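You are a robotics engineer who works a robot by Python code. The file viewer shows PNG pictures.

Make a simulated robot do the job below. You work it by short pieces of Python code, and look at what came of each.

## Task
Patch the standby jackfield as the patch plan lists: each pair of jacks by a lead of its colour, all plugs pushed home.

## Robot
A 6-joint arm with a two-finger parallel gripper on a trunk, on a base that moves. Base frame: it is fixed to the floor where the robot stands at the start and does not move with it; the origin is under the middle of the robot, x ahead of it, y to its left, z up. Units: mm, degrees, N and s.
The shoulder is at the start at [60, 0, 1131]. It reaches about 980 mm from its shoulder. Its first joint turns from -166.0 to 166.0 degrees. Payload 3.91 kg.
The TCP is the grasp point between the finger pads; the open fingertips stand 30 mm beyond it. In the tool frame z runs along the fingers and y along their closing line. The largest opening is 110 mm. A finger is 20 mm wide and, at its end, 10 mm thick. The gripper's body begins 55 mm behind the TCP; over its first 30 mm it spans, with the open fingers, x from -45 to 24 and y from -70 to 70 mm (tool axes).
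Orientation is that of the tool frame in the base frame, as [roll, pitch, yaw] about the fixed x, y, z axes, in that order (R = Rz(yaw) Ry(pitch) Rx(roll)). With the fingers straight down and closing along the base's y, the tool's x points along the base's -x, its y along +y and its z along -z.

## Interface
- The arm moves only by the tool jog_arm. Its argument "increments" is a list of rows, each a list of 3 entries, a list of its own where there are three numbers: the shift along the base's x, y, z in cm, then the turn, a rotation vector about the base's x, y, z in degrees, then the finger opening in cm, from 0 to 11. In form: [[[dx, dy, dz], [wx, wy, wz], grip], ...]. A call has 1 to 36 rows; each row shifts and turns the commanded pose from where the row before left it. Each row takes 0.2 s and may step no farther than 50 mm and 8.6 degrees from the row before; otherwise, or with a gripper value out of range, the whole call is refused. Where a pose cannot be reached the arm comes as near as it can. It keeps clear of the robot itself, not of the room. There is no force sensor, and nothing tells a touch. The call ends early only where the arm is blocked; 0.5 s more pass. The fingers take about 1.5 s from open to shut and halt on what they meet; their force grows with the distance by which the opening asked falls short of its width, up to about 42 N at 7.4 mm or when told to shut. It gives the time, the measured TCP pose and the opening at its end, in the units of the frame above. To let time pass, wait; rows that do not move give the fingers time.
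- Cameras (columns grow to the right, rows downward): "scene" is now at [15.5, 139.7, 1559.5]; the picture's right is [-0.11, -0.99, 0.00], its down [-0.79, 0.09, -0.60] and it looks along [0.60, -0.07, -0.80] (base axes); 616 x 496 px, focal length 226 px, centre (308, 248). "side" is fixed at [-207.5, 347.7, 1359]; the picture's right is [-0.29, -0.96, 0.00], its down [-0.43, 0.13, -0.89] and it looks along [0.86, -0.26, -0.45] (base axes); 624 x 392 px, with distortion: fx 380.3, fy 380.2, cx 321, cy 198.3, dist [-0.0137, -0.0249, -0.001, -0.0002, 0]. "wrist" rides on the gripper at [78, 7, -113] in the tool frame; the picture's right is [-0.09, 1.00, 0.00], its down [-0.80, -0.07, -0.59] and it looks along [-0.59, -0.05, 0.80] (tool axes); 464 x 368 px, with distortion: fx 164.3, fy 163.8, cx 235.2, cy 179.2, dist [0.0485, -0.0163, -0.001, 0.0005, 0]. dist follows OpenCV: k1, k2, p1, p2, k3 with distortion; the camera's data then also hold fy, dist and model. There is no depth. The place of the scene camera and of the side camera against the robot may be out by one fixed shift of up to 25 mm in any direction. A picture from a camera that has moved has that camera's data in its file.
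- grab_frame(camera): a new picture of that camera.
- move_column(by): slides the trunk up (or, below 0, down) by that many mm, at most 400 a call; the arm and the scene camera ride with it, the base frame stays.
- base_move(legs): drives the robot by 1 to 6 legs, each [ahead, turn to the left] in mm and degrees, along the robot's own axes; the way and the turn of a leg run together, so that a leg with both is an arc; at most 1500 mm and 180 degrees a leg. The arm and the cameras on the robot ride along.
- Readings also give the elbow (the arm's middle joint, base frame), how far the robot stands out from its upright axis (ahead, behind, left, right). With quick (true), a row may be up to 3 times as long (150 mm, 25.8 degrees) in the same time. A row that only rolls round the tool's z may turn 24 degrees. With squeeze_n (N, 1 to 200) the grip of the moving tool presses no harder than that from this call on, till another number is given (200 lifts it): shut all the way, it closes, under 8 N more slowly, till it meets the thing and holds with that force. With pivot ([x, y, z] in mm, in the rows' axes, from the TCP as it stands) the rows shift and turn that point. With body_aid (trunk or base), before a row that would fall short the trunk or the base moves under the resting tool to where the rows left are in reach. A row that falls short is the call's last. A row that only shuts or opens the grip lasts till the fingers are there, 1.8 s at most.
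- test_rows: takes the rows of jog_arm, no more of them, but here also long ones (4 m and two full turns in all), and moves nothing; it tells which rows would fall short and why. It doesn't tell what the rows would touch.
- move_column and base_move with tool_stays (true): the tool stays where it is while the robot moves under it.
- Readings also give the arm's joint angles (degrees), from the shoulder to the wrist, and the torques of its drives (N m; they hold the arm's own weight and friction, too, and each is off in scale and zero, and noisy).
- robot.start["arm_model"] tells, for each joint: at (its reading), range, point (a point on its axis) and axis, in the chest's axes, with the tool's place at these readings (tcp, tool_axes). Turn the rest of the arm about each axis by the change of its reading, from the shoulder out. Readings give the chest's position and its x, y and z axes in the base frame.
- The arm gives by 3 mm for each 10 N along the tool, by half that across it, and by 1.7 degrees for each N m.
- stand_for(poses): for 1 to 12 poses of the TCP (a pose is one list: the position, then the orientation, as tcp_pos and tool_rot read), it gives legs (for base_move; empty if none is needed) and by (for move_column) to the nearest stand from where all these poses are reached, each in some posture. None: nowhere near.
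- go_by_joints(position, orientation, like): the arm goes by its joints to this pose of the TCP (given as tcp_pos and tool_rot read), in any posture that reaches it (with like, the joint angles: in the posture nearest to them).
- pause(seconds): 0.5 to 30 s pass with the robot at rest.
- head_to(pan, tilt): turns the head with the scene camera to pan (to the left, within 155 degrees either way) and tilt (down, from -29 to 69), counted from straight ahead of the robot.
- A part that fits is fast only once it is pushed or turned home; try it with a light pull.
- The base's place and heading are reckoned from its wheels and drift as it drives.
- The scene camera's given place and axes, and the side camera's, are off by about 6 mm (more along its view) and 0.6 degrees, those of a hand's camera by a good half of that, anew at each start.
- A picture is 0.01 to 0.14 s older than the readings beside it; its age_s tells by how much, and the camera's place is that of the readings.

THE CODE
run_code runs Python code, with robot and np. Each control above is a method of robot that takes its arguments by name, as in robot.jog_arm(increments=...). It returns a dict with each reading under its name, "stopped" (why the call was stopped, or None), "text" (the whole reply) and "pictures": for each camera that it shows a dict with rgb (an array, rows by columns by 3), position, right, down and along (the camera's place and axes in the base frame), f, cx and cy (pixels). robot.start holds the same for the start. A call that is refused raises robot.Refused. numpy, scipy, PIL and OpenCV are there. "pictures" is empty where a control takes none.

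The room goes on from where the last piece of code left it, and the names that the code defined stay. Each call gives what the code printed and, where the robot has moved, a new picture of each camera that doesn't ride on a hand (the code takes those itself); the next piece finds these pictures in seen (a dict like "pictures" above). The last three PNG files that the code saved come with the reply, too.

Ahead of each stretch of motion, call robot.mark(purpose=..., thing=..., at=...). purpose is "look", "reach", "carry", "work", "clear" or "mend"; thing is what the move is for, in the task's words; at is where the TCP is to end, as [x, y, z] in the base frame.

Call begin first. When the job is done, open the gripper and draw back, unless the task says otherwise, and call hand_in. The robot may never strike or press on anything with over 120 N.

Request:
begin()

```text
The code runs in /workdir/runs/start0.
t: 0.0
tcp_pos: [291.8, -223.0, 1227.4]
tool_rot: [179.9, 0.0, 179.9]
grip_width: 110.0
joint angles: [44.0, -10.6, 0.0, 121.9, 0.0, 68.6, -44.0]
joint torques: [-0.03, -5.03, -0.28, -5.42, 0.0, -0.09, -0.05]
elbow: [33.7, 24.6, 1531.1]
trunk travel left (down, up): [-556.0, 54.0]
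robot x, y, heading: [-2.6, -1.7, 0.2]
stands out: [347.0, 260.0, 263.0, 294.0]
chest position: [-0.2, -0.3, 1130.7]
chest axes: [[1.0, -0.0001, 0.0], [0.0001, 1.0, 0.0], [0.0, 0.0, 1.0]]
head pan, tilt: [-6.4, 53.0]
at 0 s; pictures: scene, side
```

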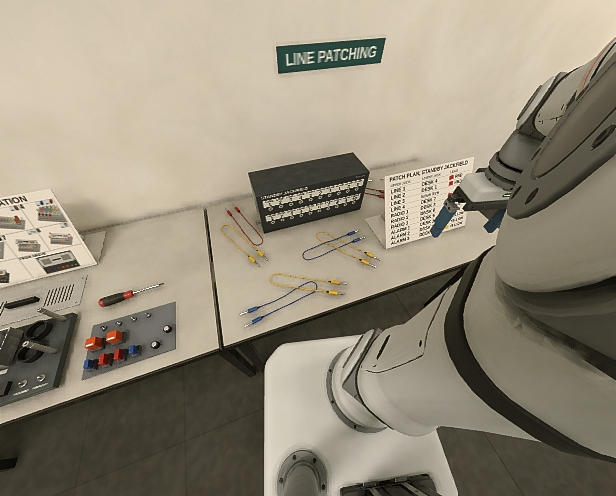

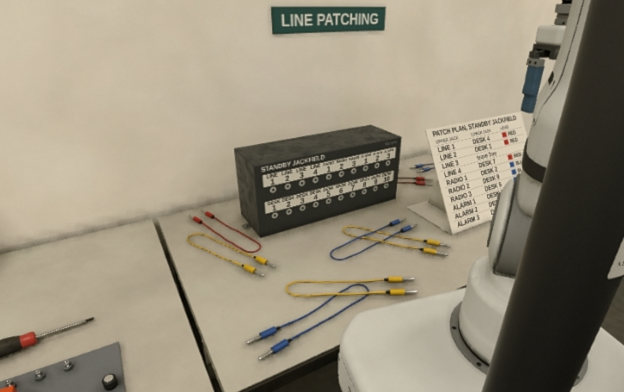

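```python
import numpy as np, cv2, json
from PIL import Image
s=robot.start
for k,v in s.items():
    if k not in('pictures',): print(k,':',v)
for k,p in s['pictures'].items():
    print(k,{a:b for a,b in p.items() if a!='rgb'})
def save(rgb,name,crop=None,z=2):
    if crop is not None:
        x0,y0,x1,y1=crop; rgb=rgb[y0:y1,x0:x1]
    im=cv2.resize(np.ascontiguousarray(rgb),None,fx=z,fy=z,interpolation=cv2.INTER_CUBIC)
    Image.fromarray(im).save(name)
w=robot.grab_frame(camera='wrist')
print(w.keys()); print(w['text'])
wp=w['pictures']['wrist']
print({a:b for a,b in wp.items() if a!='rgb'})
save(wp['rgb'],'w.png',z=2)
save(s['pictures']['scene']['rgb'],'a.png',(200,130,500,350),4)
save(s['pictures']['side']['rgb'],'b.png',(170,100,560,380),3)
```

```text
stopped : None
text : t: 0.0
tcp_pos: [291.8, -223.0, 1227.4]
tool_rot: [179.9, 0.0, 179.9]
grip_width: 110.0
joint angles: [44.0, -10.6, 0.0, 121.9, 0.0, 68.6, -44.0]
joint torques: [-0.03, -5.03, -0.28, -5.42, 0.0, -0.09, -0.05]
elbow: [33.7, 24.6, 1531.1]
trunk travel left (down, up): [-556.0, 54.0]
robot x, y, heading: [-2.6, -1.7, 0.2]
stands out: [347.0, 260.0, 263.0, 294.0]
chest position: [-0.2, -0.3, 1130.7]
chest axes: [[1.0, -0.0001, 0.0], [0.0001, 1.0, 0.0], [0.0, 0.0, 1.0]]
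head pan, tilt: [-6.4, 53.0]
t : 0.0
tcp_pos : [291.8, -223.0, 1227.4]
tool_rot : [179.9, 0.0, 179.9]
grip_width : 110.0
joint angles : [44.0, -10.6, 0.0, 121.9, 0.0, 68.6, -44.0]
joint torques : [-0.03, -5.03, -0.28, -5.42, 0.0, -0.09, -0.05]
elbow : [33.7, 24.6, 1531.1]
trunk travel left (down, up) : [-556.0, 54.0]
robot x, y, heading : [-2.6, -1.7, 0.2]
stands out : [347.0, 260.0, 263.0, 294.0]
chest position : [-0.2, -0.3, 1130.7]
chest axes : [[1.0, -0.0001, 0.0], [0.0001, 1.0, 0.0], [0.0, 0.0, 1.0]]
head pan, tilt : [-6.4, 53.0]
arm_model : {'at': [44.01, -10.58, 0.0, 121.94, 0.0, 68.65, -44.01], 'range': [[-164.0, 164.0], [-84.0, 118.0], [0.0, 0.0], [2.0, 147.0], [-164.0, 164.0], [-115.0, 115.0], [-172.0, 172.0]], 'point': [[60.0, 0.0, -159.8], [60.0, 0.0, 0.2], [44.1, 15.3, 118.1], [33.9, 25.2, 400.3], [123.1, -61.0, 392.4], [291.6, -223.8, 300.7], [291.6, -223.8, 230.7]], 'axis': [[0.0, 0.0, -1.0], [0.6948, 0.7192, 0.0], [0.0, 0.0, 0.0], [0.6948, 0.7192, 0.0], [0.6698, -0.6471, -0.3642], [0.6948, 0.7192, 0.0], [-0.0001, 0.0, -1.0]], 'slides': [False, False, False, False, False, False, False], 'tcp': [291.6, -223.8, 95.7], 'tool_axes': [[-1.0, -0.0001, 0.0001], [-0.0001, 1.0, 0.0], [-0.0001, 0.0, -1.0]]}
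scene {'position': array([  15.5,  139.7, 1559.5]), 'right': array([-0.1112, -0.9938,  0.    ]), 'down': array([-0.7941,  0.0888, -0.6013]), 'along': array([ 0.5976, -0.0668, -0.799 ]), 'f': 225.9, 'cx': 308.0, 'cy': 248.0, 'age_s': 0.1}
wrist {'position': array([ 213. , -215.9, 1340. ]), 'right': array([ 0.0873,  0.9962, -0.    ]), 'down': array([ 0.8006, -0.0702,  0.5951]), 'along': array([ 0.5928, -0.052 , -0.8037]), 'f': 164.3, 'cx': 235.2, 'cy': 179.2, 'fy': 163.8, 'dist': array([ 0.0485, -0.0163, -0.001 ,  0.0005,  0.    ]), 'model': 'radial', 'age_s': 0.113}
side {'position': array([-207.5,  347.7, 1359. ]), 'right': array([-0.2882, -0.9576,  0.    ]), 'down': array([-0.4304,  0.1295, -0.8933]), 'along': array([ 0.8554, -0.2574, -0.4495]), 'f': 380.3, 'cx': 321.0, 'cy': 198.3, 'fy': 380.2, 'dist': array([-0.0137, -0.0249, -0.001 , -0.0002,  0.    ]), 'model': 'radial', 'age_s': 0.104}
dict_keys(['stopped', 'text', 'taken', 'pictures'])
taken
{'position': array([ 213. , -215.9, 1340. ]), 'right': array([ 0.0873,  0.9962, -0.    ]), 'down': array([ 0.8006, -0.0702,  0.5951]), 'along': array([ 0.5928, -0.052 , -0.8037]), 'f': 164.3, 'cx': 235.2, 'cy': 179.2, 'fy': 163.8, 'dist': array([ 0.0485, -0.0163, -0.001 ,  0.0005,  0.    ]), 'model': 'radial', 'age_s': 0.113}
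at 0 s; pictures: w.png, a.png, b.png
```

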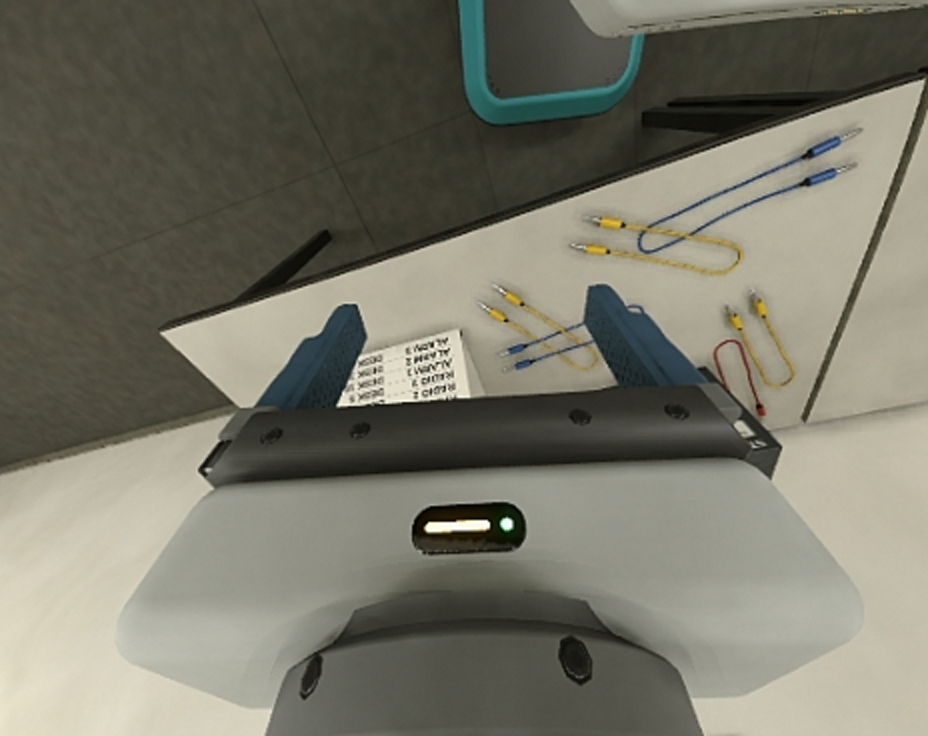

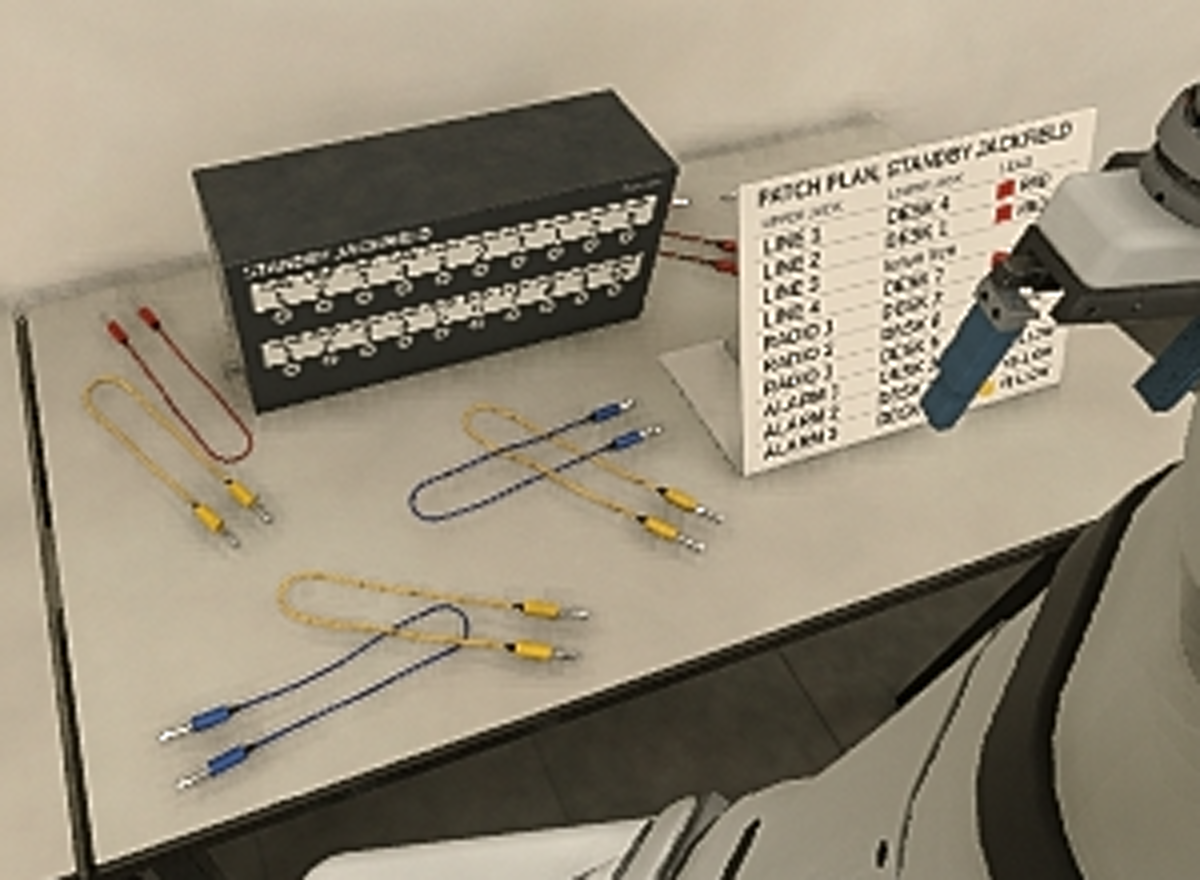

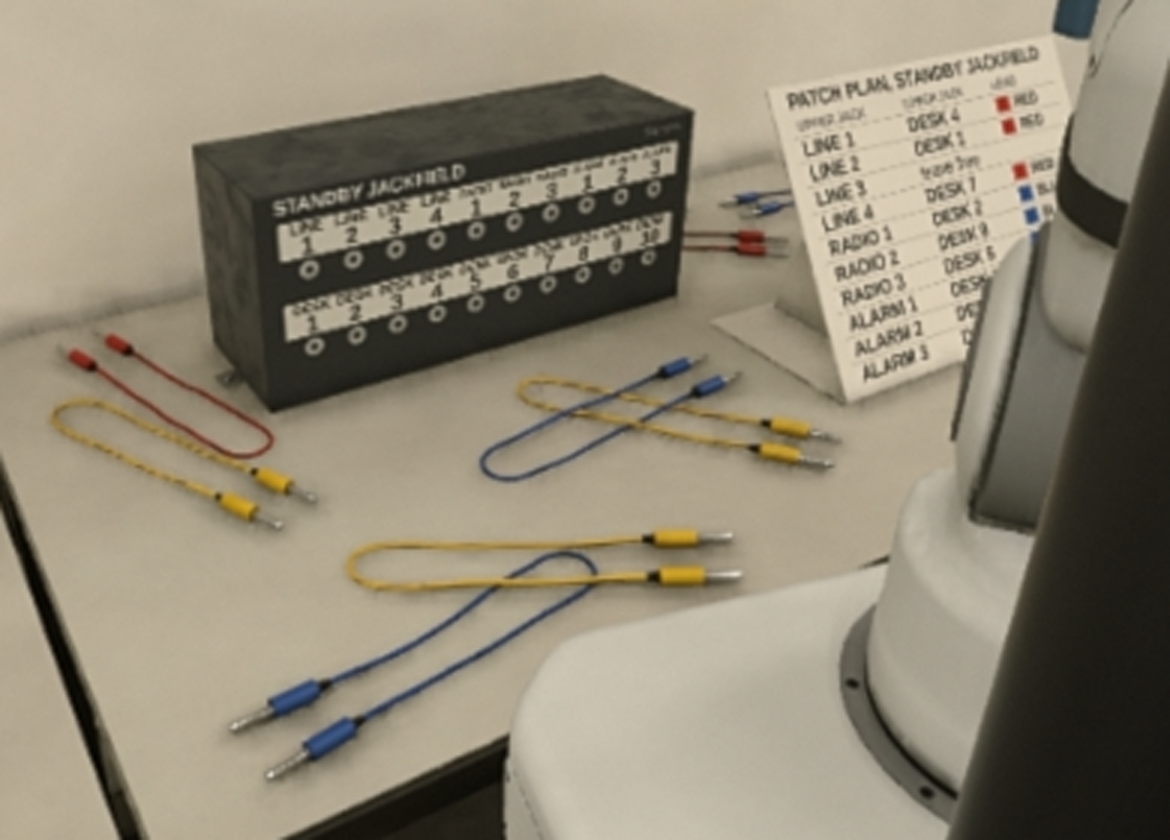

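```python
from scipy.spatial.transform import Rotation as Rot
from scipy.optimize import least_squares
def camK(p):
    K=np.array([[p['f'],0,p['cx']],[0,p.get('fy',p['f']),p['cy']],[0,0,1.]])
    d=np.array(p.get('dist',np.zeros(5)),float)
    R=np.array([p['right'],p['down'],p['along']],float)
    u,_,vt=np.linalg.svd(R); R=u@vt
    return K,d,R,np.array(p['position'],float)
def ray(p,uv):
    K,d,R,c=camK(p)
    n=cv2.undistortPointsIter(np.array([[uv]],float),K,d,None,None,(3,100,1e-9))[0,0]
    v=R.T@np.array([n[0],n[1],1]); return c,v/np.linalg.norm(v)
def proj(p,X):
    K,d,R,c=camK(p); X=np.atleast_2d(np.array(X,float))
    Y=(X-c)@R.T
    return cv2.projectPoints(Y,np.zeros(3),np.zeros(3),K,d)[0][:,0]
def tri(obs):
    A=np.zeros((3,3));b=np.zeros(3);rs=[]
    for p,uv in obs:
        c,v=ray(p,uv);M=np.eye(3)-np.outer(v,v);A+=M;b+=M@c;rs.append((c,M))
    X=np.linalg.solve(A,b);return X,[round(float(np.linalg.norm(M@(X-c))),1) for c,M in rs]
def onz(p,uv,z):
    c,v=ray(p,uv);return c+v*(z-c[2])/v[2]
np.set_printoptions(precision=1,suppress=True)
S0=s['pictures']['scene'];D0=s['pictures']['side'];W0=wp
A=lambda x,y:(200+(x+.5)/4-.5,130+(y+.5)/4-.5)
B=lambda x,y:(170+(x+.5)/3-.5,100+(y+.5)/3-.5)
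Wc=lambda x,y:((x+.5)/2-.5,(y+.5)/2-.5)
pts={'box bl':(A(258,412),B(273,410)),'box br':(A(643,316),B(677,294)),'box tr':(A(680,165),B(694,111)),'box back tl':(A(193,170),B(193,146)),'box back tr':(A(611,90),B(604,74)),
'U1':(A(283,315),B(309,270)),'U10':(A(626,235),B(654,189)),'L1':(A(292,369),B(315,346)),'L10':(A(614,287),B(649,257)),
'plan tl':(A(740,186),B(768,89)),'plan bl':(A(748,474),B(846,401)),'plan tr':(A(1096,108),B(1052,35))}
for k,(a,b) in pts.items(): print(k,*tri([(S0,a),(D0,b)]))
pts={'blueF1':(A(210,718),B(294,697),Wc(821,178)),'blueF2':(A(228,760),B(330,738),Wc(824,147)),'yelF1':(A(541,609),B(675,539),Wc(596,250)),'yelF2':(A(533,651),B(682,576),Wc(609,222)),
'yelM1':(A(680,500),B(790,429),Wc(497,315)),'yelM2':(A(660,529),B(780,455),Wc(513,298)),'yelL1':(A(209,517),B(238,506),Wc(760,310)),'yelL2':(A(243,494),B(272,480),Wc(737,323)),
'blueM1':(A(607,412),B(677,368),Wc(523,364)),'blueM2':(A(628,440),B(711,385),Wc(517,349))}
for k,(a,b,c) in pts.items(): print(k,*tri([(S0,a),(D0,b)]),*tri([(S0,a),(D0,b),(W0,c)]),*tri([(S0,a),(W0,c)]))
save(S0['rgb'],'a.png',(380,150,490,255),9)
save(D0['rgb'],'b.png',(400,100,540,245),7)
```

```text
box bl [684.4 255.6 802.1] [4.7, 4.7]
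box br [ 787.3 -202.8  803.1] [2.6, 2.6]
box tr [ 791.3 -203.9 1008.3] [2.7, 2.7]
box back tl [ 840.   291.6 1005.9] [3.9, 3.9]
box back tr [ 928.3 -163.5 1013.4] [3.6, 3.6]
U1 [696.8 211.8 931. ] [3.7, 3.7]
U10 [ 775.8 -157.2  935.4] [3.8, 3.8]
L1 [692.9 211.8 856.9] [4.1, 4.1]
L10 [ 780.  -158.8  857.7] [5.1, 5.1]
plan tl [ 679.7 -215.9 1061.4] [2.1, 2.1]
plan bl [ 542.8 -252.4  802.7] [2.0, 2.0]
plan tr [ 755.8 -599.8 1066.7] [3.1, 3.1]
blueF1 [334.6 295.2 805.4] [4.2, 4.2] [345.2 294.  784.3] [9.1, 6.0, 8.1] [350.3 306.2 763. ] [4.7, 4.7]
blueF2 [296.4 279.3 804.1] [3.9, 3.9] [305.2 277.6 784.2] [8.7, 5.7, 8.0] [308.7 288.5 764.2] [4.9, 4.9]
yelF1 [407.3  -8.9 805.5] [4.0, 4.0] [418.4 -18.  787.1] [8.6, 5.2, 7.2] [426.9 -14.8 763.9] [4.5, 4.5]
yelF2 [364.7   6.8 808.1] [3.8, 3.8] [376.1  -3.3 787.3] [9.2, 5.8, 8.3] [383.2   0.5 762.5] [5.1, 5.1]
yelM1 [ 513.6 -172.5  806.8] [4.5, 4.5] [ 527.3 -186.7  787.9] [9.5, 5.4, 8.5] [ 545.1 -190.6  755.1] [5.3, 5.3]
yelM2 [ 481.5 -143.2  806.6] [4.5, 4.5] [ 494.1 -156.2  788.1] [9.5, 5.2, 8.1] [ 508.8 -158.3  758.2] [5.3, 5.3]
yelL1 [548.6 304.1 803.1] [4.5, 4.5] [566.2 303.5 780.8] [9.4, 6.5, 8.1] [579.3 317.4 757.2] [4.1, 4.1]
yelL2 [574.9 271.7 802.7] [3.1, 3.1] [590.3 270.2 783.1] [7.6, 6.0, 7.9] [601.9 280.8 762.5] [4.0, 4.0]
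blueM1 [ 636.8 -124.9  808.1] [4.5, 4.5] [ 651.7 -136.7  789.5] [9.4, 5.9, 9.7] [ 674.  -138.3  758.2] [6.0, 6.0]
blueM2 [ 591.7 -136.4  813.1] [4.5, 4.5] [ 607.4 -149.5  793.5] [9.5, 5.9, 9.1] [ 628.7 -151.7  761.2] [5.3, 5.3]
at 0 s; pictures: a.png, b.png
```

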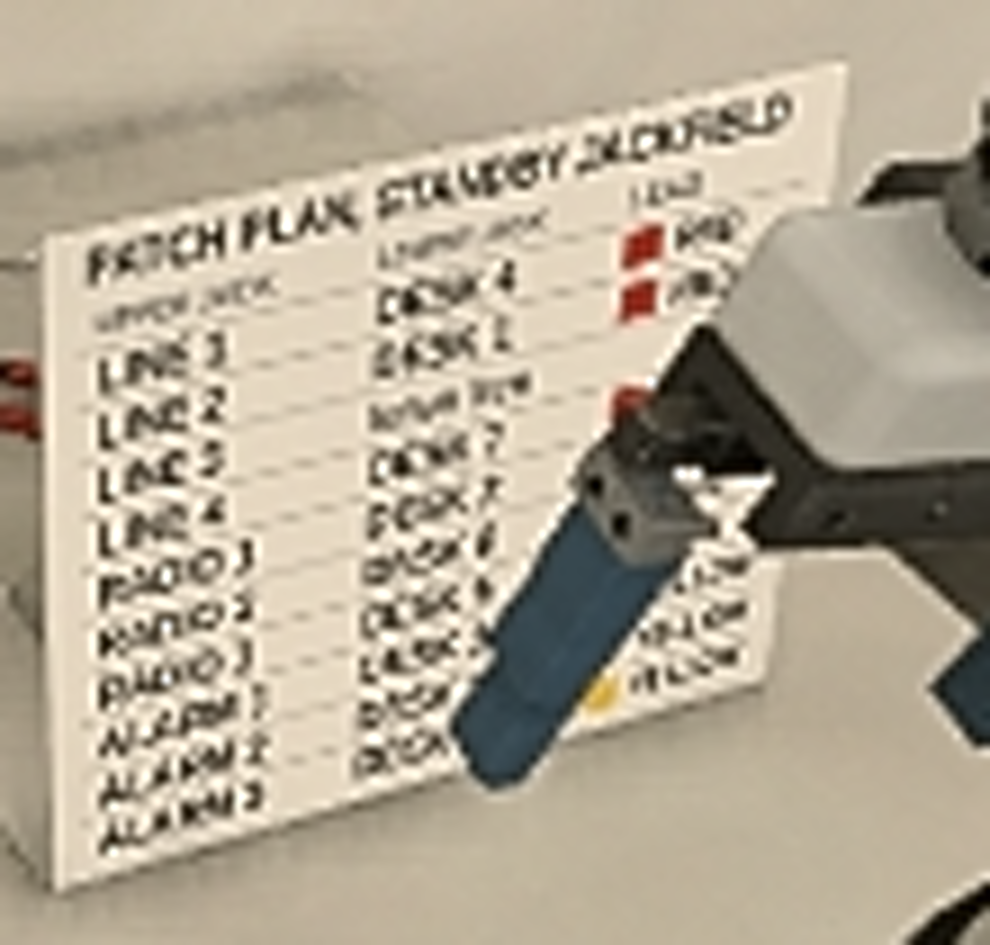

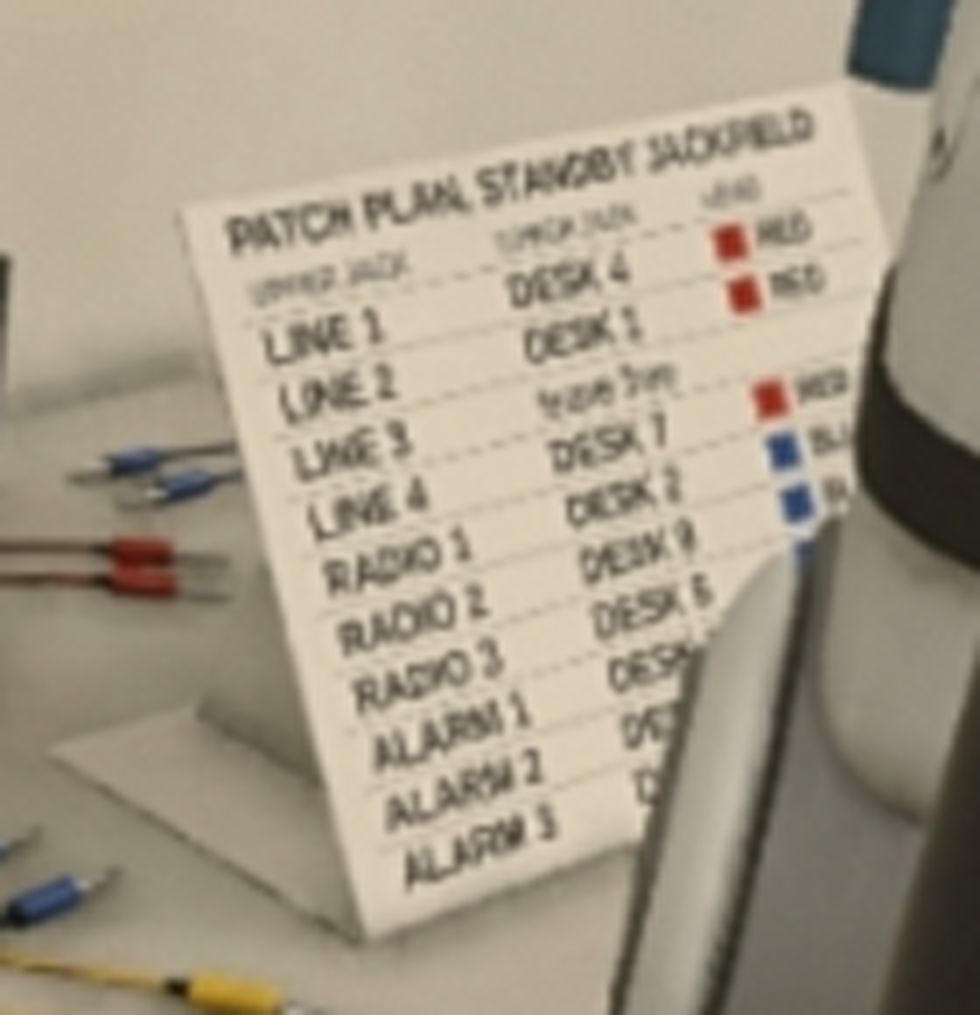

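```python
AM=s['arm_model']
q0=np.array(AM['at']);Pj=np.array(AM['point']);Aj=np.array(AM['axis']);RNG=np.array(AM['range'])
T0=np.array(AM['tcp']);R0=np.array(AM['tool_axes']).T
def fk(q,chest=np.array([0,0,1131.]),Rc=np.eye(3),pts=False):
    R=np.eye(3);t=np.zeros(3);out=[]
    for i in range(7):
        out.append(Rc@(R@Pj[i]+t)+chest)
        if i==2: continue
        a=Aj[i]/np.linalg.norm(Aj[i]);Ri=Rot.from_rotvec(a*np.radians(q[i]-q0[i])).as_matrix()
        t=R@(Pj[i]-Ri@Pj[i])+t;R=R@Ri
    p=Rc@(R@T0+t)+chest;Rt=Rc@R@R0
    return (p,Rt,np.array(out)) if pts else (p,Rt)
def rpy2R(r): return Rot.from_euler('xyz',r,degrees=True).as_matrix()
def R2rpy(R): return Rot.from_matrix(R).as_euler('xyz',degrees=True)
IDX=[0,1,3,4,5,6]
def ik(p,R,qs,chest=np.array([0,0,1131.]),Rc=np.eye(3)):
    q=np.array(qs,float).copy()
    def f(x):
        q[IDX]=x;pp,RR=fk(q,chest,Rc)
        return np.r_[pp-p,200*Rot.from_matrix(RR@R.T).as_rotvec()]
    r=least_squares(f,q[IDX].copy(),method='lm');q[IDX]=r.x
    return q,np.linalg.norm(r.fun)
print(fk(q0,pts=True))
# stack several frames for less grain
def stack(cam,n=6):
    ps=[robot.grab_frame(camera=cam)['pictures'][cam] for _ in range(n)]
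    p=dict(ps[-1]);p['rgb']=np.mean([x['rgb'].astype(float) for x in ps],0).round().astype(np.uint8);return p,ps
Sx,ps=stack('scene',3)
print(np.abs(ps[0]['rgb'].astype(int)-ps[1]['rgb']).mean())
save(W0['rgb'],'w.png',(225,50,450,220),5)
save(S0['rgb'],'a.png',(410,150,540,260),8)
save(D0['rgb'],'b.png',(225,115,425,245),6)
```

```text
(array([ 291.6, -223.8, 1226.7]), array([[-1., -0., -0.],
       [-0.,  1.,  0.],
       [ 0.,  0., -1.]]), array([[  60. ,    0. ,  971.2],
       [  60. ,    0. , 1131.2],
       [  44.1,   15.3, 1249.1],
       [  33.9,   25.2, 1531.3],
       [ 123.1,  -61. , 1523.4],
       [ 291.6, -223.8, 1431.7],
       [ 291.6, -223.8, 1361.7]]))
0.8351443583298422
at 0 s; pictures: w.png, a.png, b.png
```

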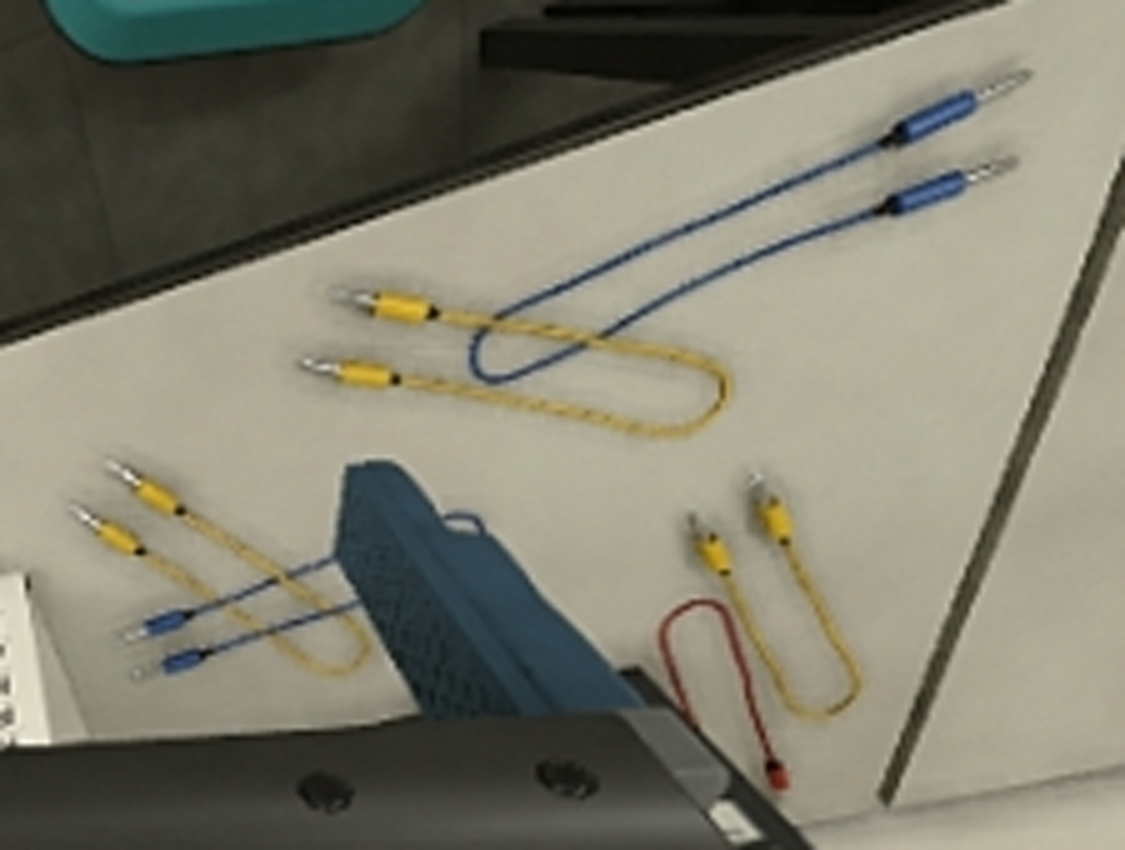

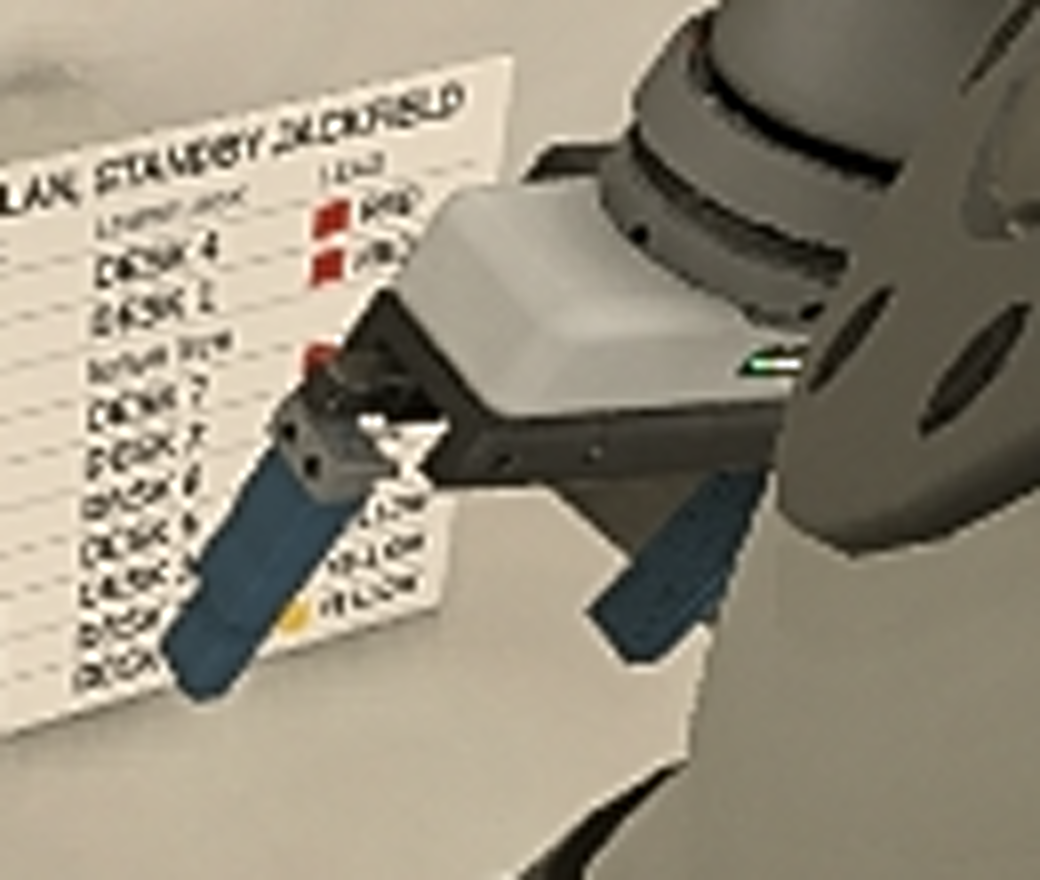

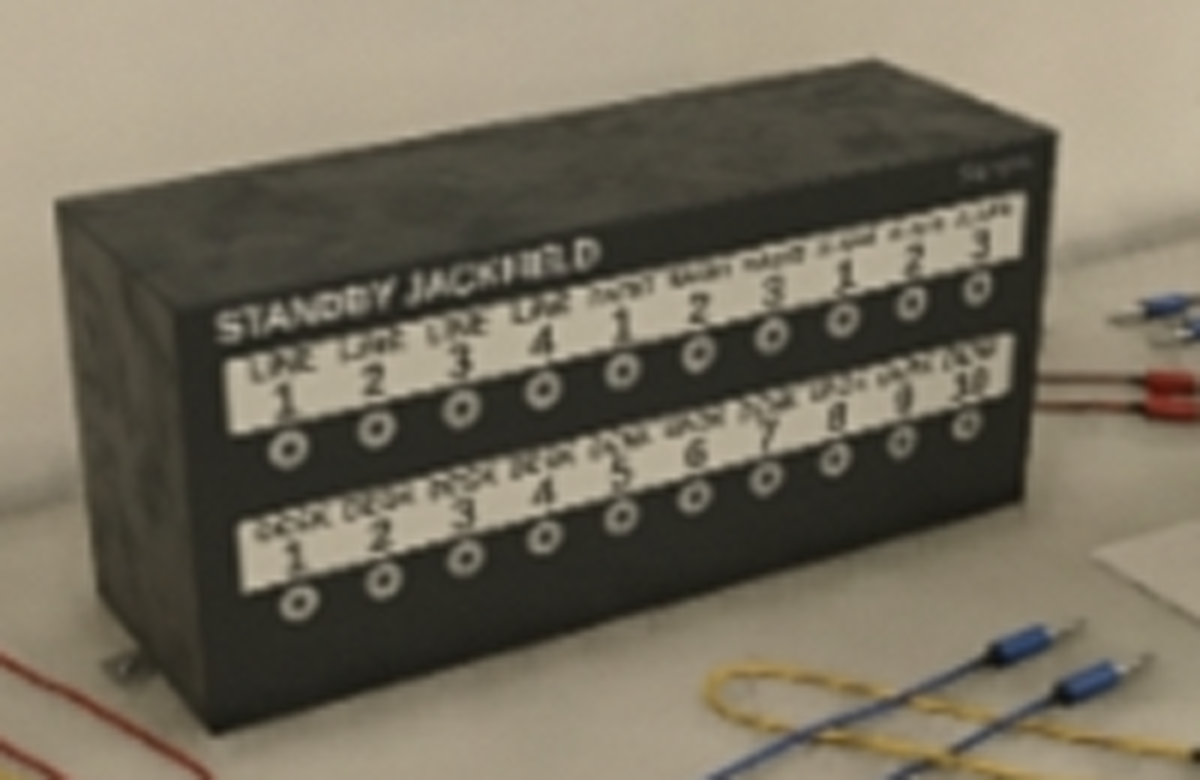

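```python
def Z(x0,y0,z): return lambda x,y:(x0+(x+.5)/z-.5,y0+(y+.5)/z-.5)
W5=Z(225,50,5);B6=Z(225,115,6);A8=Z(410,150,8)
def adj(p,x):
    q=dict(p);K,d,R,c=camK(p)
    R2=Rot.from_rotvec(np.radians(x[3:6])).as_matrix()@R
    q['right'],q['down'],q['along']=R2;q['position']=c+R.T@x[:3];return q
PL={'blueF1':(A(210,718),B(294,697),W5(927,191)),'blueF2':(A(228,760),B(330,738),W5(937,116)),'yelF1':(A(541,609),B(675,539),W5(366,374)),'yelF2':(A(533,651),B(682,576),W5(402,308)),
'yelM1':(A(680,500),B(790,429),W5(119,538)),'yelM2':(A(660,529),B(780,455),W5(159,494)),'yelL1':(A(209,517),B(238,506),W5(775,519)),'yelL2':(A(243,494),B(272,480),W5(713,553)),
'blueM1':(A(607,412),B(677,368),W5(182,661)),'blueM2':(A(628,440),B(711,385),W5(165,624)),'redL1':(A(119,332),B(83,359),W5(777,772))}
Ud=[(288,450),(376,429),(461,409),(542,390),(622,371),(697,353),(771,336),(843,320),(911,303),(977,288)]
Ld=[(299,603),(383,580),(465,558),(544,537),(621,517),(694,497),(765,478),(834,460),(902,441),(966,424)]
def unpack(x):
    sh=x[18:21]
    cs=adj(S0,x[0:6]);cs['position']=cs['position']+sh
    cd=adj(D0,x[6:12]);cd['position']=cd['position']+sh
    return cs,cd,adj(W0,x[12:18])
def res(x):
    cs,cd,cw=unpack(x);zt=x[21];ox,oy,ang,pit,zl,zu=x[22:28];r=[]
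    ea=np.array([np.sin(ang),-np.cos(ang),0])
    J=lambda i,z:np.array([ox,oy,z])+ea*pit*i
    for i in range(10):
        r+=list((proj(cd,J(i,zu))[0]-B6(*Ud[i]))/.3)+list((proj(cd,J(i,zl))[0]-B6(*Ld[i]))/.3)
    for X,uv in((J(0,zu),A(283,315)),(J(9,zu),A(626,235)),(J(0,zl),A(292,369)),(J(9,zl),A(614,287))):
        r+=list((proj(cs,X)[0]-uv)/.5)
    for k,(n,o) in enumerate(PL.items()):
        X=np.r_[x[28+2*k:30+2*k],zt+7]
        for c,uv in zip((cs,cd,cw),o): r+=list((proj(c,X)[0]-uv)/.4)
    a0,a1=x[-2:]
    for X,ua,ub in((J(a0,zt),A(258,412),B6(216,736)),(J(a1,zt),A(643,316),B6(1022,499))):
        r+=list((proj(cs,X)[0]-ua)/.6)+list((proj(cd,X)[0]-ub)/.6)
    r+=list(x[0:3]/4)+list(x[3:6]/.4)+list(x[6:9]/4)+list(x[9:12]/.4)+list(x[12:15]/2.5)+list(x[15:18]/.3)+list(x[18:21]/10)
    return np.array(r)
x=np.r_[np.zeros(21),780,700,212,.2,42,840,915,np.concatenate([onz(S0,o[0],787)[:2] for o in PL.values()]),-1,10]
r=least_squares(res,x);x=r.x;np.set_printoptions(precision=2,suppress=True)
print(r.cost,len(r.fun));print(x[:21].reshape(-1,3));print(x[21:28],np.degrees(x[24]),x[-2:])
print(np.sqrt(np.diag(np.linalg.inv(r.jac.T@r.jac)))[21:28])
for k,n in enumerate(PL): print(n,x[28+2*k:30+2*k])
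X0=x.copy()
```

```text
14.348835580902524 143
[[ 1.59 -0.57 -0.97]
 [ 0.04 -0.4   0.2 ]
 [-1.35  1.98  1.59]
 [-0.02  0.   -0.09]
 [ 0.14  0.12 -0.58]
 [ 0.53 -0.44 -0.17]
 [ 3.72 -2.6  -8.53]]
[778.84 711.13 205.85   0.23  43.23 835.93 913.96] 13.367526834857252 [-1.05 10.08]
[8.52 8.84 6.25 0.01 0.62 7.98 7.01]
blueF1 [343.94 290.17]
blueF2 [304.57 274.5 ]
yelF1 [418.87 -18.56]
yelF2 [377.85  -3.32]
yelM1 [ 528.64 -186.77]
yelM2 [ 495.03 -156.31]
yelL1 [559.38 298.46]
yelL2 [586.02 266.03]
blueM1 [ 654.64 -138.35]
blueM2 [ 614.24 -153.17]
redL1 [840.29 415.7 ]
at 0 s; pictures: none, as the robot has not moved
```

```python
CS0,CD0,CW0=unpack(X0)
JF=dict(O=np.array([X0[22],X0[23],0]),ang=X0[24],pit=X0[25],zl=X0[26],zu=X0[27],zt=X0[21])
def axes():
    a=JF['ang'];return np.array([np.sin(a),-np.cos(a),0]),np.array([-np.cos(a),-np.sin(a),0])
def W(a,u,z):
    ea,n=axes();return JF['O']+ea*a+n*u+np.array([0,0,z])
def AU(X):
    ea,n=axes();d=np.array(X)-JF['O'];return np.array([d@ea,d@n,d[2]])
def topview(p,a0,a1,u0,u1,sc=1.,z=None,name=None,grid=100,marks=()):
    z=JF['zt']+4 if z is None else z
    aa,uu=np.meshgrid(np.arange(a0,a1,1/sc),np.arange(u0,u1,1/sc));ea,n=axes()
    X=JF['O']+aa[...,None]*ea+uu[...,None]*n+np.array([0,0,z])
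    K,d,R,c=camK(p);Y=(X-c)@R.T;ok=Y[...,2]>1
    xn=Y[...,0]/Y[...,2];yn=Y[...,1]/Y[...,2];r2=xn*xn+yn*yn;ok&=r2<3.2
    g=1+d[0]*r2+d[1]*r2*r2
    xd=xn*g+2*d[2]*xn*yn+d[3]*(r2+2*xn*xn);yd=yn*g+d[2]*(r2+2*yn*yn)+2*d[3]*xn*yn
    mx=np.where(ok,K[0,0]*xd+K[0,2],-10).astype(np.float32);my=np.where(ok,K[1,1]*yd+K[1,2],-10).astype(np.float32)
    im=cv2.remap(np.ascontiguousarray(p['rgb']),mx,my,cv2.INTER_CUBIC)
    if grid:
        ov=im.copy()
        for a in np.arange(np.ceil(a0/grid)*grid,a1,grid):
            x=int(round((a-a0)*sc));cv2.line(ov,(x,0),(x,im.shape[0]),(0,160,0),1);cv2.putText(im,'%d'%a,(x+2,12),0,.4,(0,90,0),1);cv2.putText(ov,'%d'%a,(x+2,12),0,.4,(0,90,0),1)
        for u in np.arange(np.ceil(u0/grid)*grid,u1,grid):
            y=int(round((u-u0)*sc));cv2.line(ov,(0,y),(im.shape[1],y),(0,160,0),1);cv2.putText(im,'%d'%u,(2,y-2),0,.4,(0,90,0),1);cv2.putText(ov,'%d'%u,(2,y-2),0,.4,(0,90,0),1)
        im=cv2.addWeighted(im,.7,ov,.3,0)
    for m in marks: cv2.drawMarker(im,(int(round((m[0]-a0)*sc)),int(round((m[1]-u0)*sc))),(255,0,255),cv2.MARKER_CROSS,9,1)
    if name: Image.fromarray(im).save(name)
    return im
topview(CS0,-350,1000,-350,520,1,name='a.png');topview(CD0,-350,1000,-350,520,1,name='b.png');topview(CW0,-350,1000,-350,520,1,name='w.png');
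print(AU([60,0,1131]))
```

```text
[  49.74  681.08 1131.  ]
at 0 s; pictures: a.png, b.png, w.png
```

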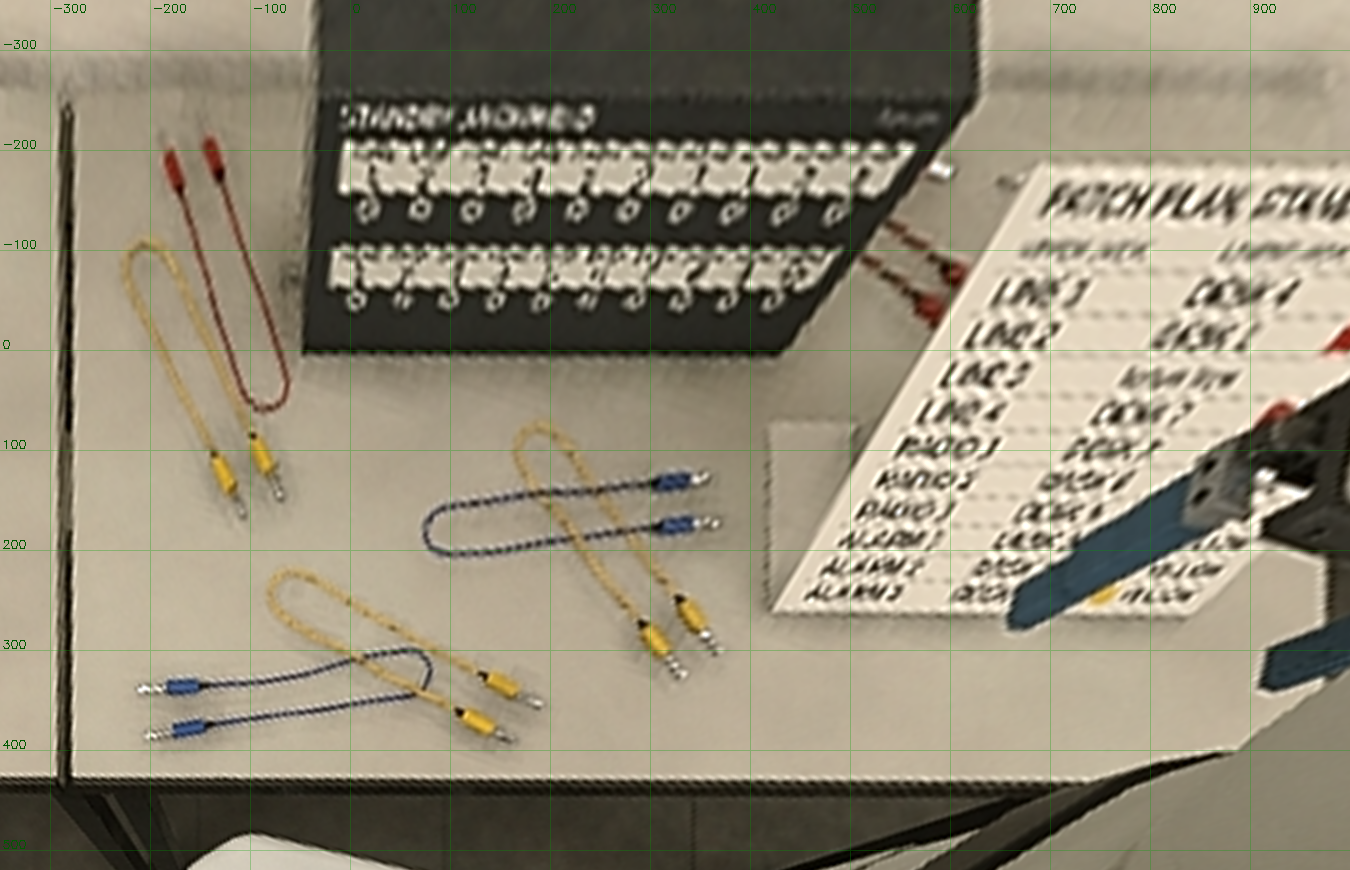

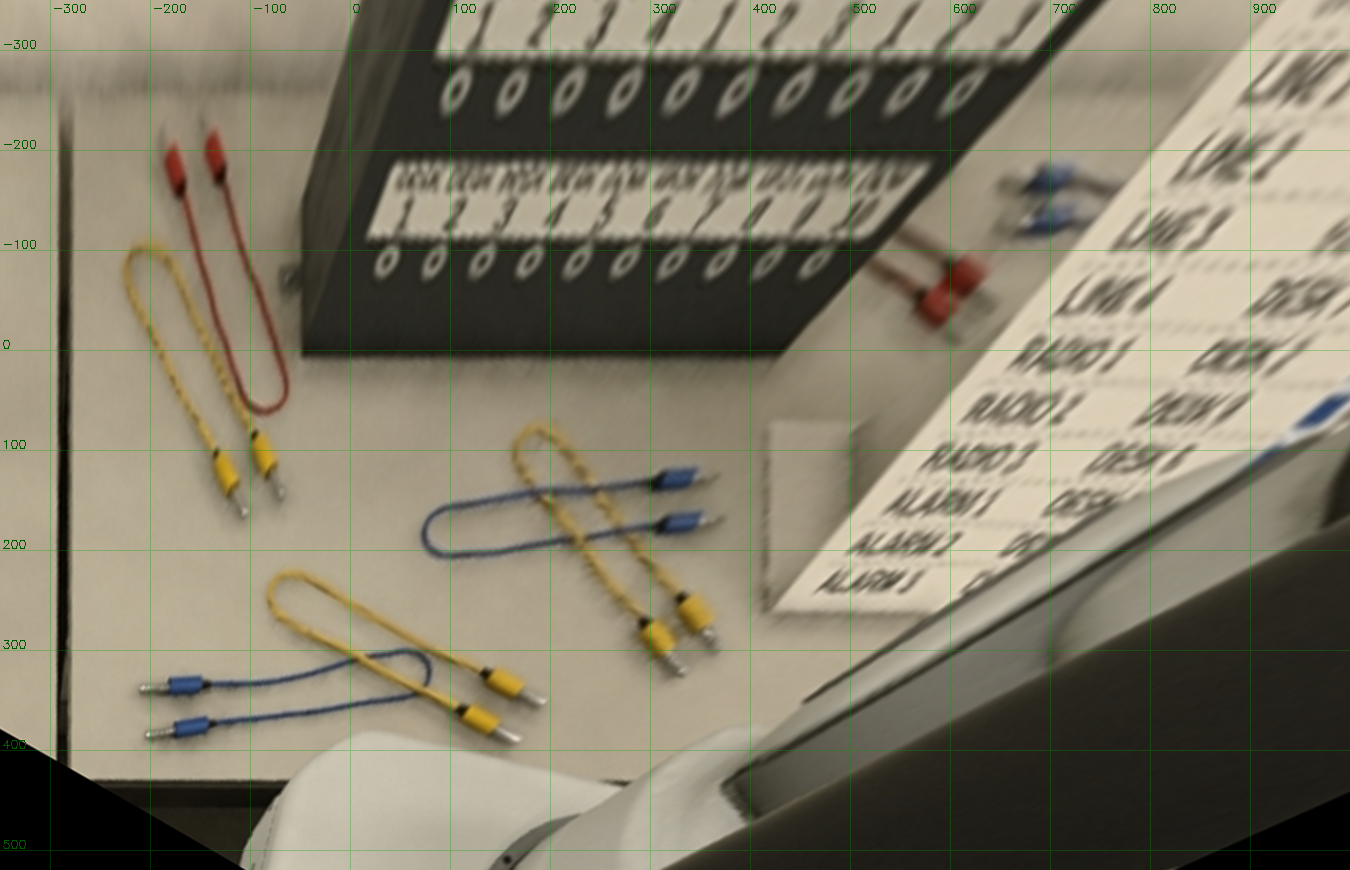

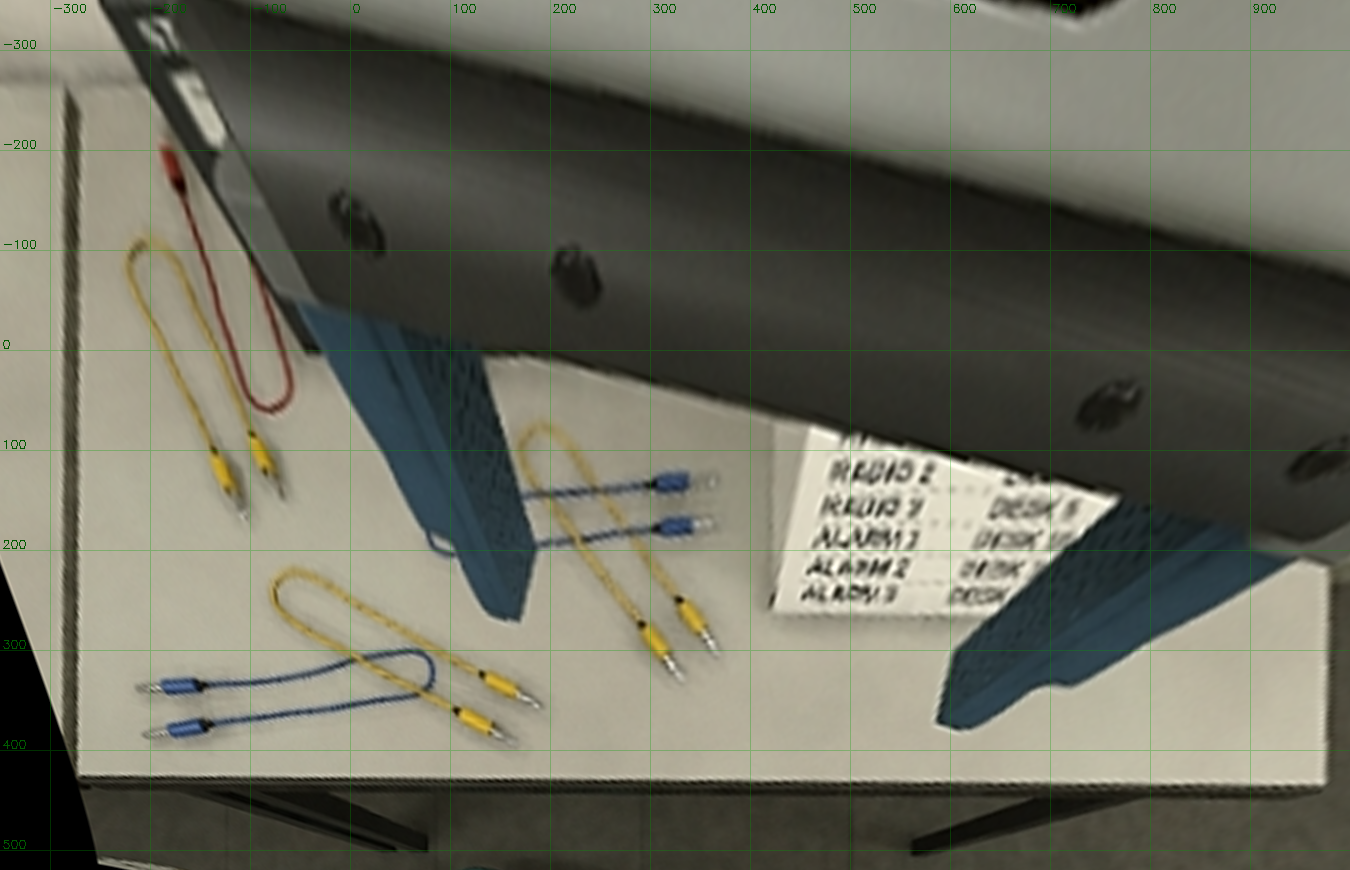

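```python
for z in (150,250,350): print(z,[onz(CW0,Wc(*uv),z)[:2].round() for uv in((478,115),(540,122),(620,105),(640,50),(462,10))])
for uv in((265,370),(283,343),(345,336),(264,480),(440,440)): print('plate',onz(CS0,uv,971).round())
for z in (971,900,800): print(z,[onz(CW0,Wc(*uv),z)[:2].round() for uv in((572,5),(600,35),(760,22),(925,8))])
print('leg',[AU(onz(CW0,Wc(*uv),0)).round() for uv in((330,238),(643,120))])
def Rtool(psi,th,roll=0):
    d=np.array([np.cos(np.radians(psi)),np.sin(np.radians(psi)),0]);t=np.radians(th);up=np.array([0,0,1.])
    z=d*np.cos(t)-up*np.sin(t);x=-d*np.sin(t)-up*np.cos(t)
    R=np.array([x,np.cross(z,x),z]).T
    return Rot.from_rotvec(d*np.radians(roll)).as_matrix()@R
def head(da,du):
    ea,n=axes();v=ea*da+n*du;return np.degrees(np.arctan2(v[1],v[0]))
def wrap(a): return (a+180)%360-180
def ikall(p,R,chest=np.array([0,0,1131.]),hd=0):
    Rc=Rot.from_euler('z',hd,degrees=True).as_matrix()
    wc=Rc.T@(p-R[:,2]*205-chest);az=np.degrees(np.arctan2(wc[1],wc[0]-60))
    psi=np.degrees(np.arctan2(-R[1,0],-R[0,0]))-hd
    q,e=ik(p,R,[-az,30,0,90,0,60,wrap(az-psi)],chest,Rc);q[6]=wrap(q[6]);return q.round(0),round(e,1)
G={'blueM1':(325,130,1,-.1),'blueM2':(330,173,1,-.1),'yelM1':(342,265,.58,.8),'yelM2':(305,287,.58,.8),'yelF1':(152,335,.9,.45),'yelF2':(128,372,.88,.48),'blueF1':(-166,336,-1,.05),'blueF2':(-161,378,-1,.18),'yelL1':(-125,123,.4,.92),'yelL2':(-86,108,.4,.92),'redL1':(-177,-183,-.27,-.96),'redL2':(-137,-193,-.25,-.97),'L1':(0,22,0,-1),'L10':(389,22,0,-1)}
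for ch,hd in(([0,0,1131.],0),([80,0,1131.],0),([80,0,1185.],0)):
    print(ch)
    for k,(a,u,da,du) in G.items():
        R=Rtool(head(da,du),60);p=W(a,u,JF['zt']+(57 if k[0]=='L' else 7))-R[:,2]*26
        print('  ',k,round(head(da,du)),*ikall(p,R,np.array(ch),hd))
```

```text
150 [array([ 236., -188.]), array([268., -10.]), array([251., 212.]), array([142., 242.]), array([  29., -213.])]
250 [array([ 234., -190.]), array([264., -28.]), array([248., 176.]), array([148., 203.]), array([  45., -213.])]
350 [array([ 232., -193.]), array([259., -45.]), array([245., 140.]), array([154., 165.]), array([  60., -214.])]
plate [116. 219. 971.]
plate [170. 175. 971.]
plate [170.  21. 971.]
plate [-62. 221. 971.]
plate [ -46. -123.  971.]
971 [array([ 161., -131.]), array([ 179., -107.]), array([183.,  16.]), array([179., 148.])]
900 [array([ 150., -115.]), array([173., -86.]), array([177.,  61.]), array([173., 218.])]
800 [array([136., -92.]), array([163., -57.]), array([169., 123.]), array([163., 316.])]
leg [array([941., 364.,   0.]), array([-233.,  365.,    0.])]
[0, 0, 1131.0]
   blueM1 -71 [  3.  60.   0.  94. -65.  31. 126.] 0.0
   blueM2 -71 [  5.  57.   0. 102. -75.  28. 136.] 0.0
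   yelM1 -131 [ 10.  59.   0.  95. -36.  48. 150.] 0.0
   yelM2 -131 [  8.  57.   0. 102. -37.  45. 155.] 0.0
   yelF1 -103 [-14.  51.   0. 125. -58.  32. 174.] 0.0
   yelF2 -105 [ -17.   51.    0.  130.  -59.   30. -179.] 0.0
   blueF1 106 [ -29.   51.    0.  130. -255.   30.  178.] 0.0
   blueF2 114 [ -30.   50.    0.  135. -255.   31.  170.] 0.0
   yelL1 -143 [-32.  75.   0.  56.  -3.  79. 176.] 0.0
   yelL2 -143 [-28.  75.   0.  55.  -4.  79. 173.] 0.0
   redL1 29 [-28.  96.   0.  11.   1.  41.  -2.] 14.0
   redL2 28 [-25.  96.   0.  11.   2.  41.  -4.] 14.5
   L1 13 [-19.  52.   0. 100.  51.  -3. -47.] 0.0
   L10 13 [ 19.  61.   0.  78.  47.  21. -73.] 0.0
[80, 0, 1131.0]
   blueM1 -71 [   4.   55.    0.  110. -264.  -28.  -32.] 0.0
   blueM2 -71 [  6.  53.   0. 117. 263.  27. 159.] 0.0
   yelM1 -131 [ 12.  54.   0. 111. -44.  39. 159.] 0.0
   yelM2 -131 [  9.  53.   0. 117. -46.  36. 165.] 0.0
   yelF1 -103 [ -17.   50.    0.  137.  -73.   27. -165.] 0.0
   yelF2 -105 [ -22.   51.    0.  142.  -75.   24. -155.] 0.0
   blueF1 106 [-37.  51.   0. 141. -54. -35. -18.] 0.0
   blueF2 114 [-39.  51.   0. 145. 127.  37. 154.] 0.0
   yelL1 -143 [-36.  66.   0.  77.  -1.  67. 179.] 0.0
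   yelL2 -143 [-32.  66.   0.  77.  -3.  67. 177.] 0.0
   redL1 29 [-31.  76.   0.  53.  -3.  21.   4.] 0.0
   redL2 28 [-28.  76.   0.  54.   0.  21.   0.] 0.0
   L1 13 [-22.  47.   0. 115.  20. -12. -12.] 0.0
   L10 13 [  21.   54.    0.   96.   74.   17. -104.] 0.0
[80, 0, 1185.0]
   blueM1 -71 [  4.  62.   0. 106.  88. -27. -24.] 0.0
   blueM2 -71 [   6.   60.    0.  113. -285.  -28.  -12.] 0.0
   yelM1 -131 [ 12.  62.   0. 107. -48.  37. 163.] 0.0
   yelM2 -131 [  9.  60.   0. 114. -50.  34. 171.] 0.0
   yelF1 -103 [ -17.   60.    0.  133. -263.  -26.   26.] 0.0
   yelF2 -105 [ -22.   60.    0.  137.  -87.   24. -142.] 0.0
   blueF1 106 [-37.  60.   0. 136. -49. -39. -25.] 0.0
   blueF2 114 [-39.  61.   0. 140. -48. -40. -32.] 0.0
   yelL1 -143 [-36.  72.   0.  73.  -1.  64. 179.] 0.0
   yelL2 -143 [-32.  73.   0.  73.  -3.  64. 177.] 0.0
   redL1 29 [-31.  83.   0.  47.  -3.  20.   4.] 0.0
   redL2 28 [-28.  83.   0.  48.   0.  19.   0.] 0.0
   L1 13 [-22.  54.   0. 112.  15. -17.  -7.] 0.0
   L10 13 [ 21.  60.   0.  93. -94. -17.  63.] 0.0
at 0 s; pictures: none, as the robot has not moved
```

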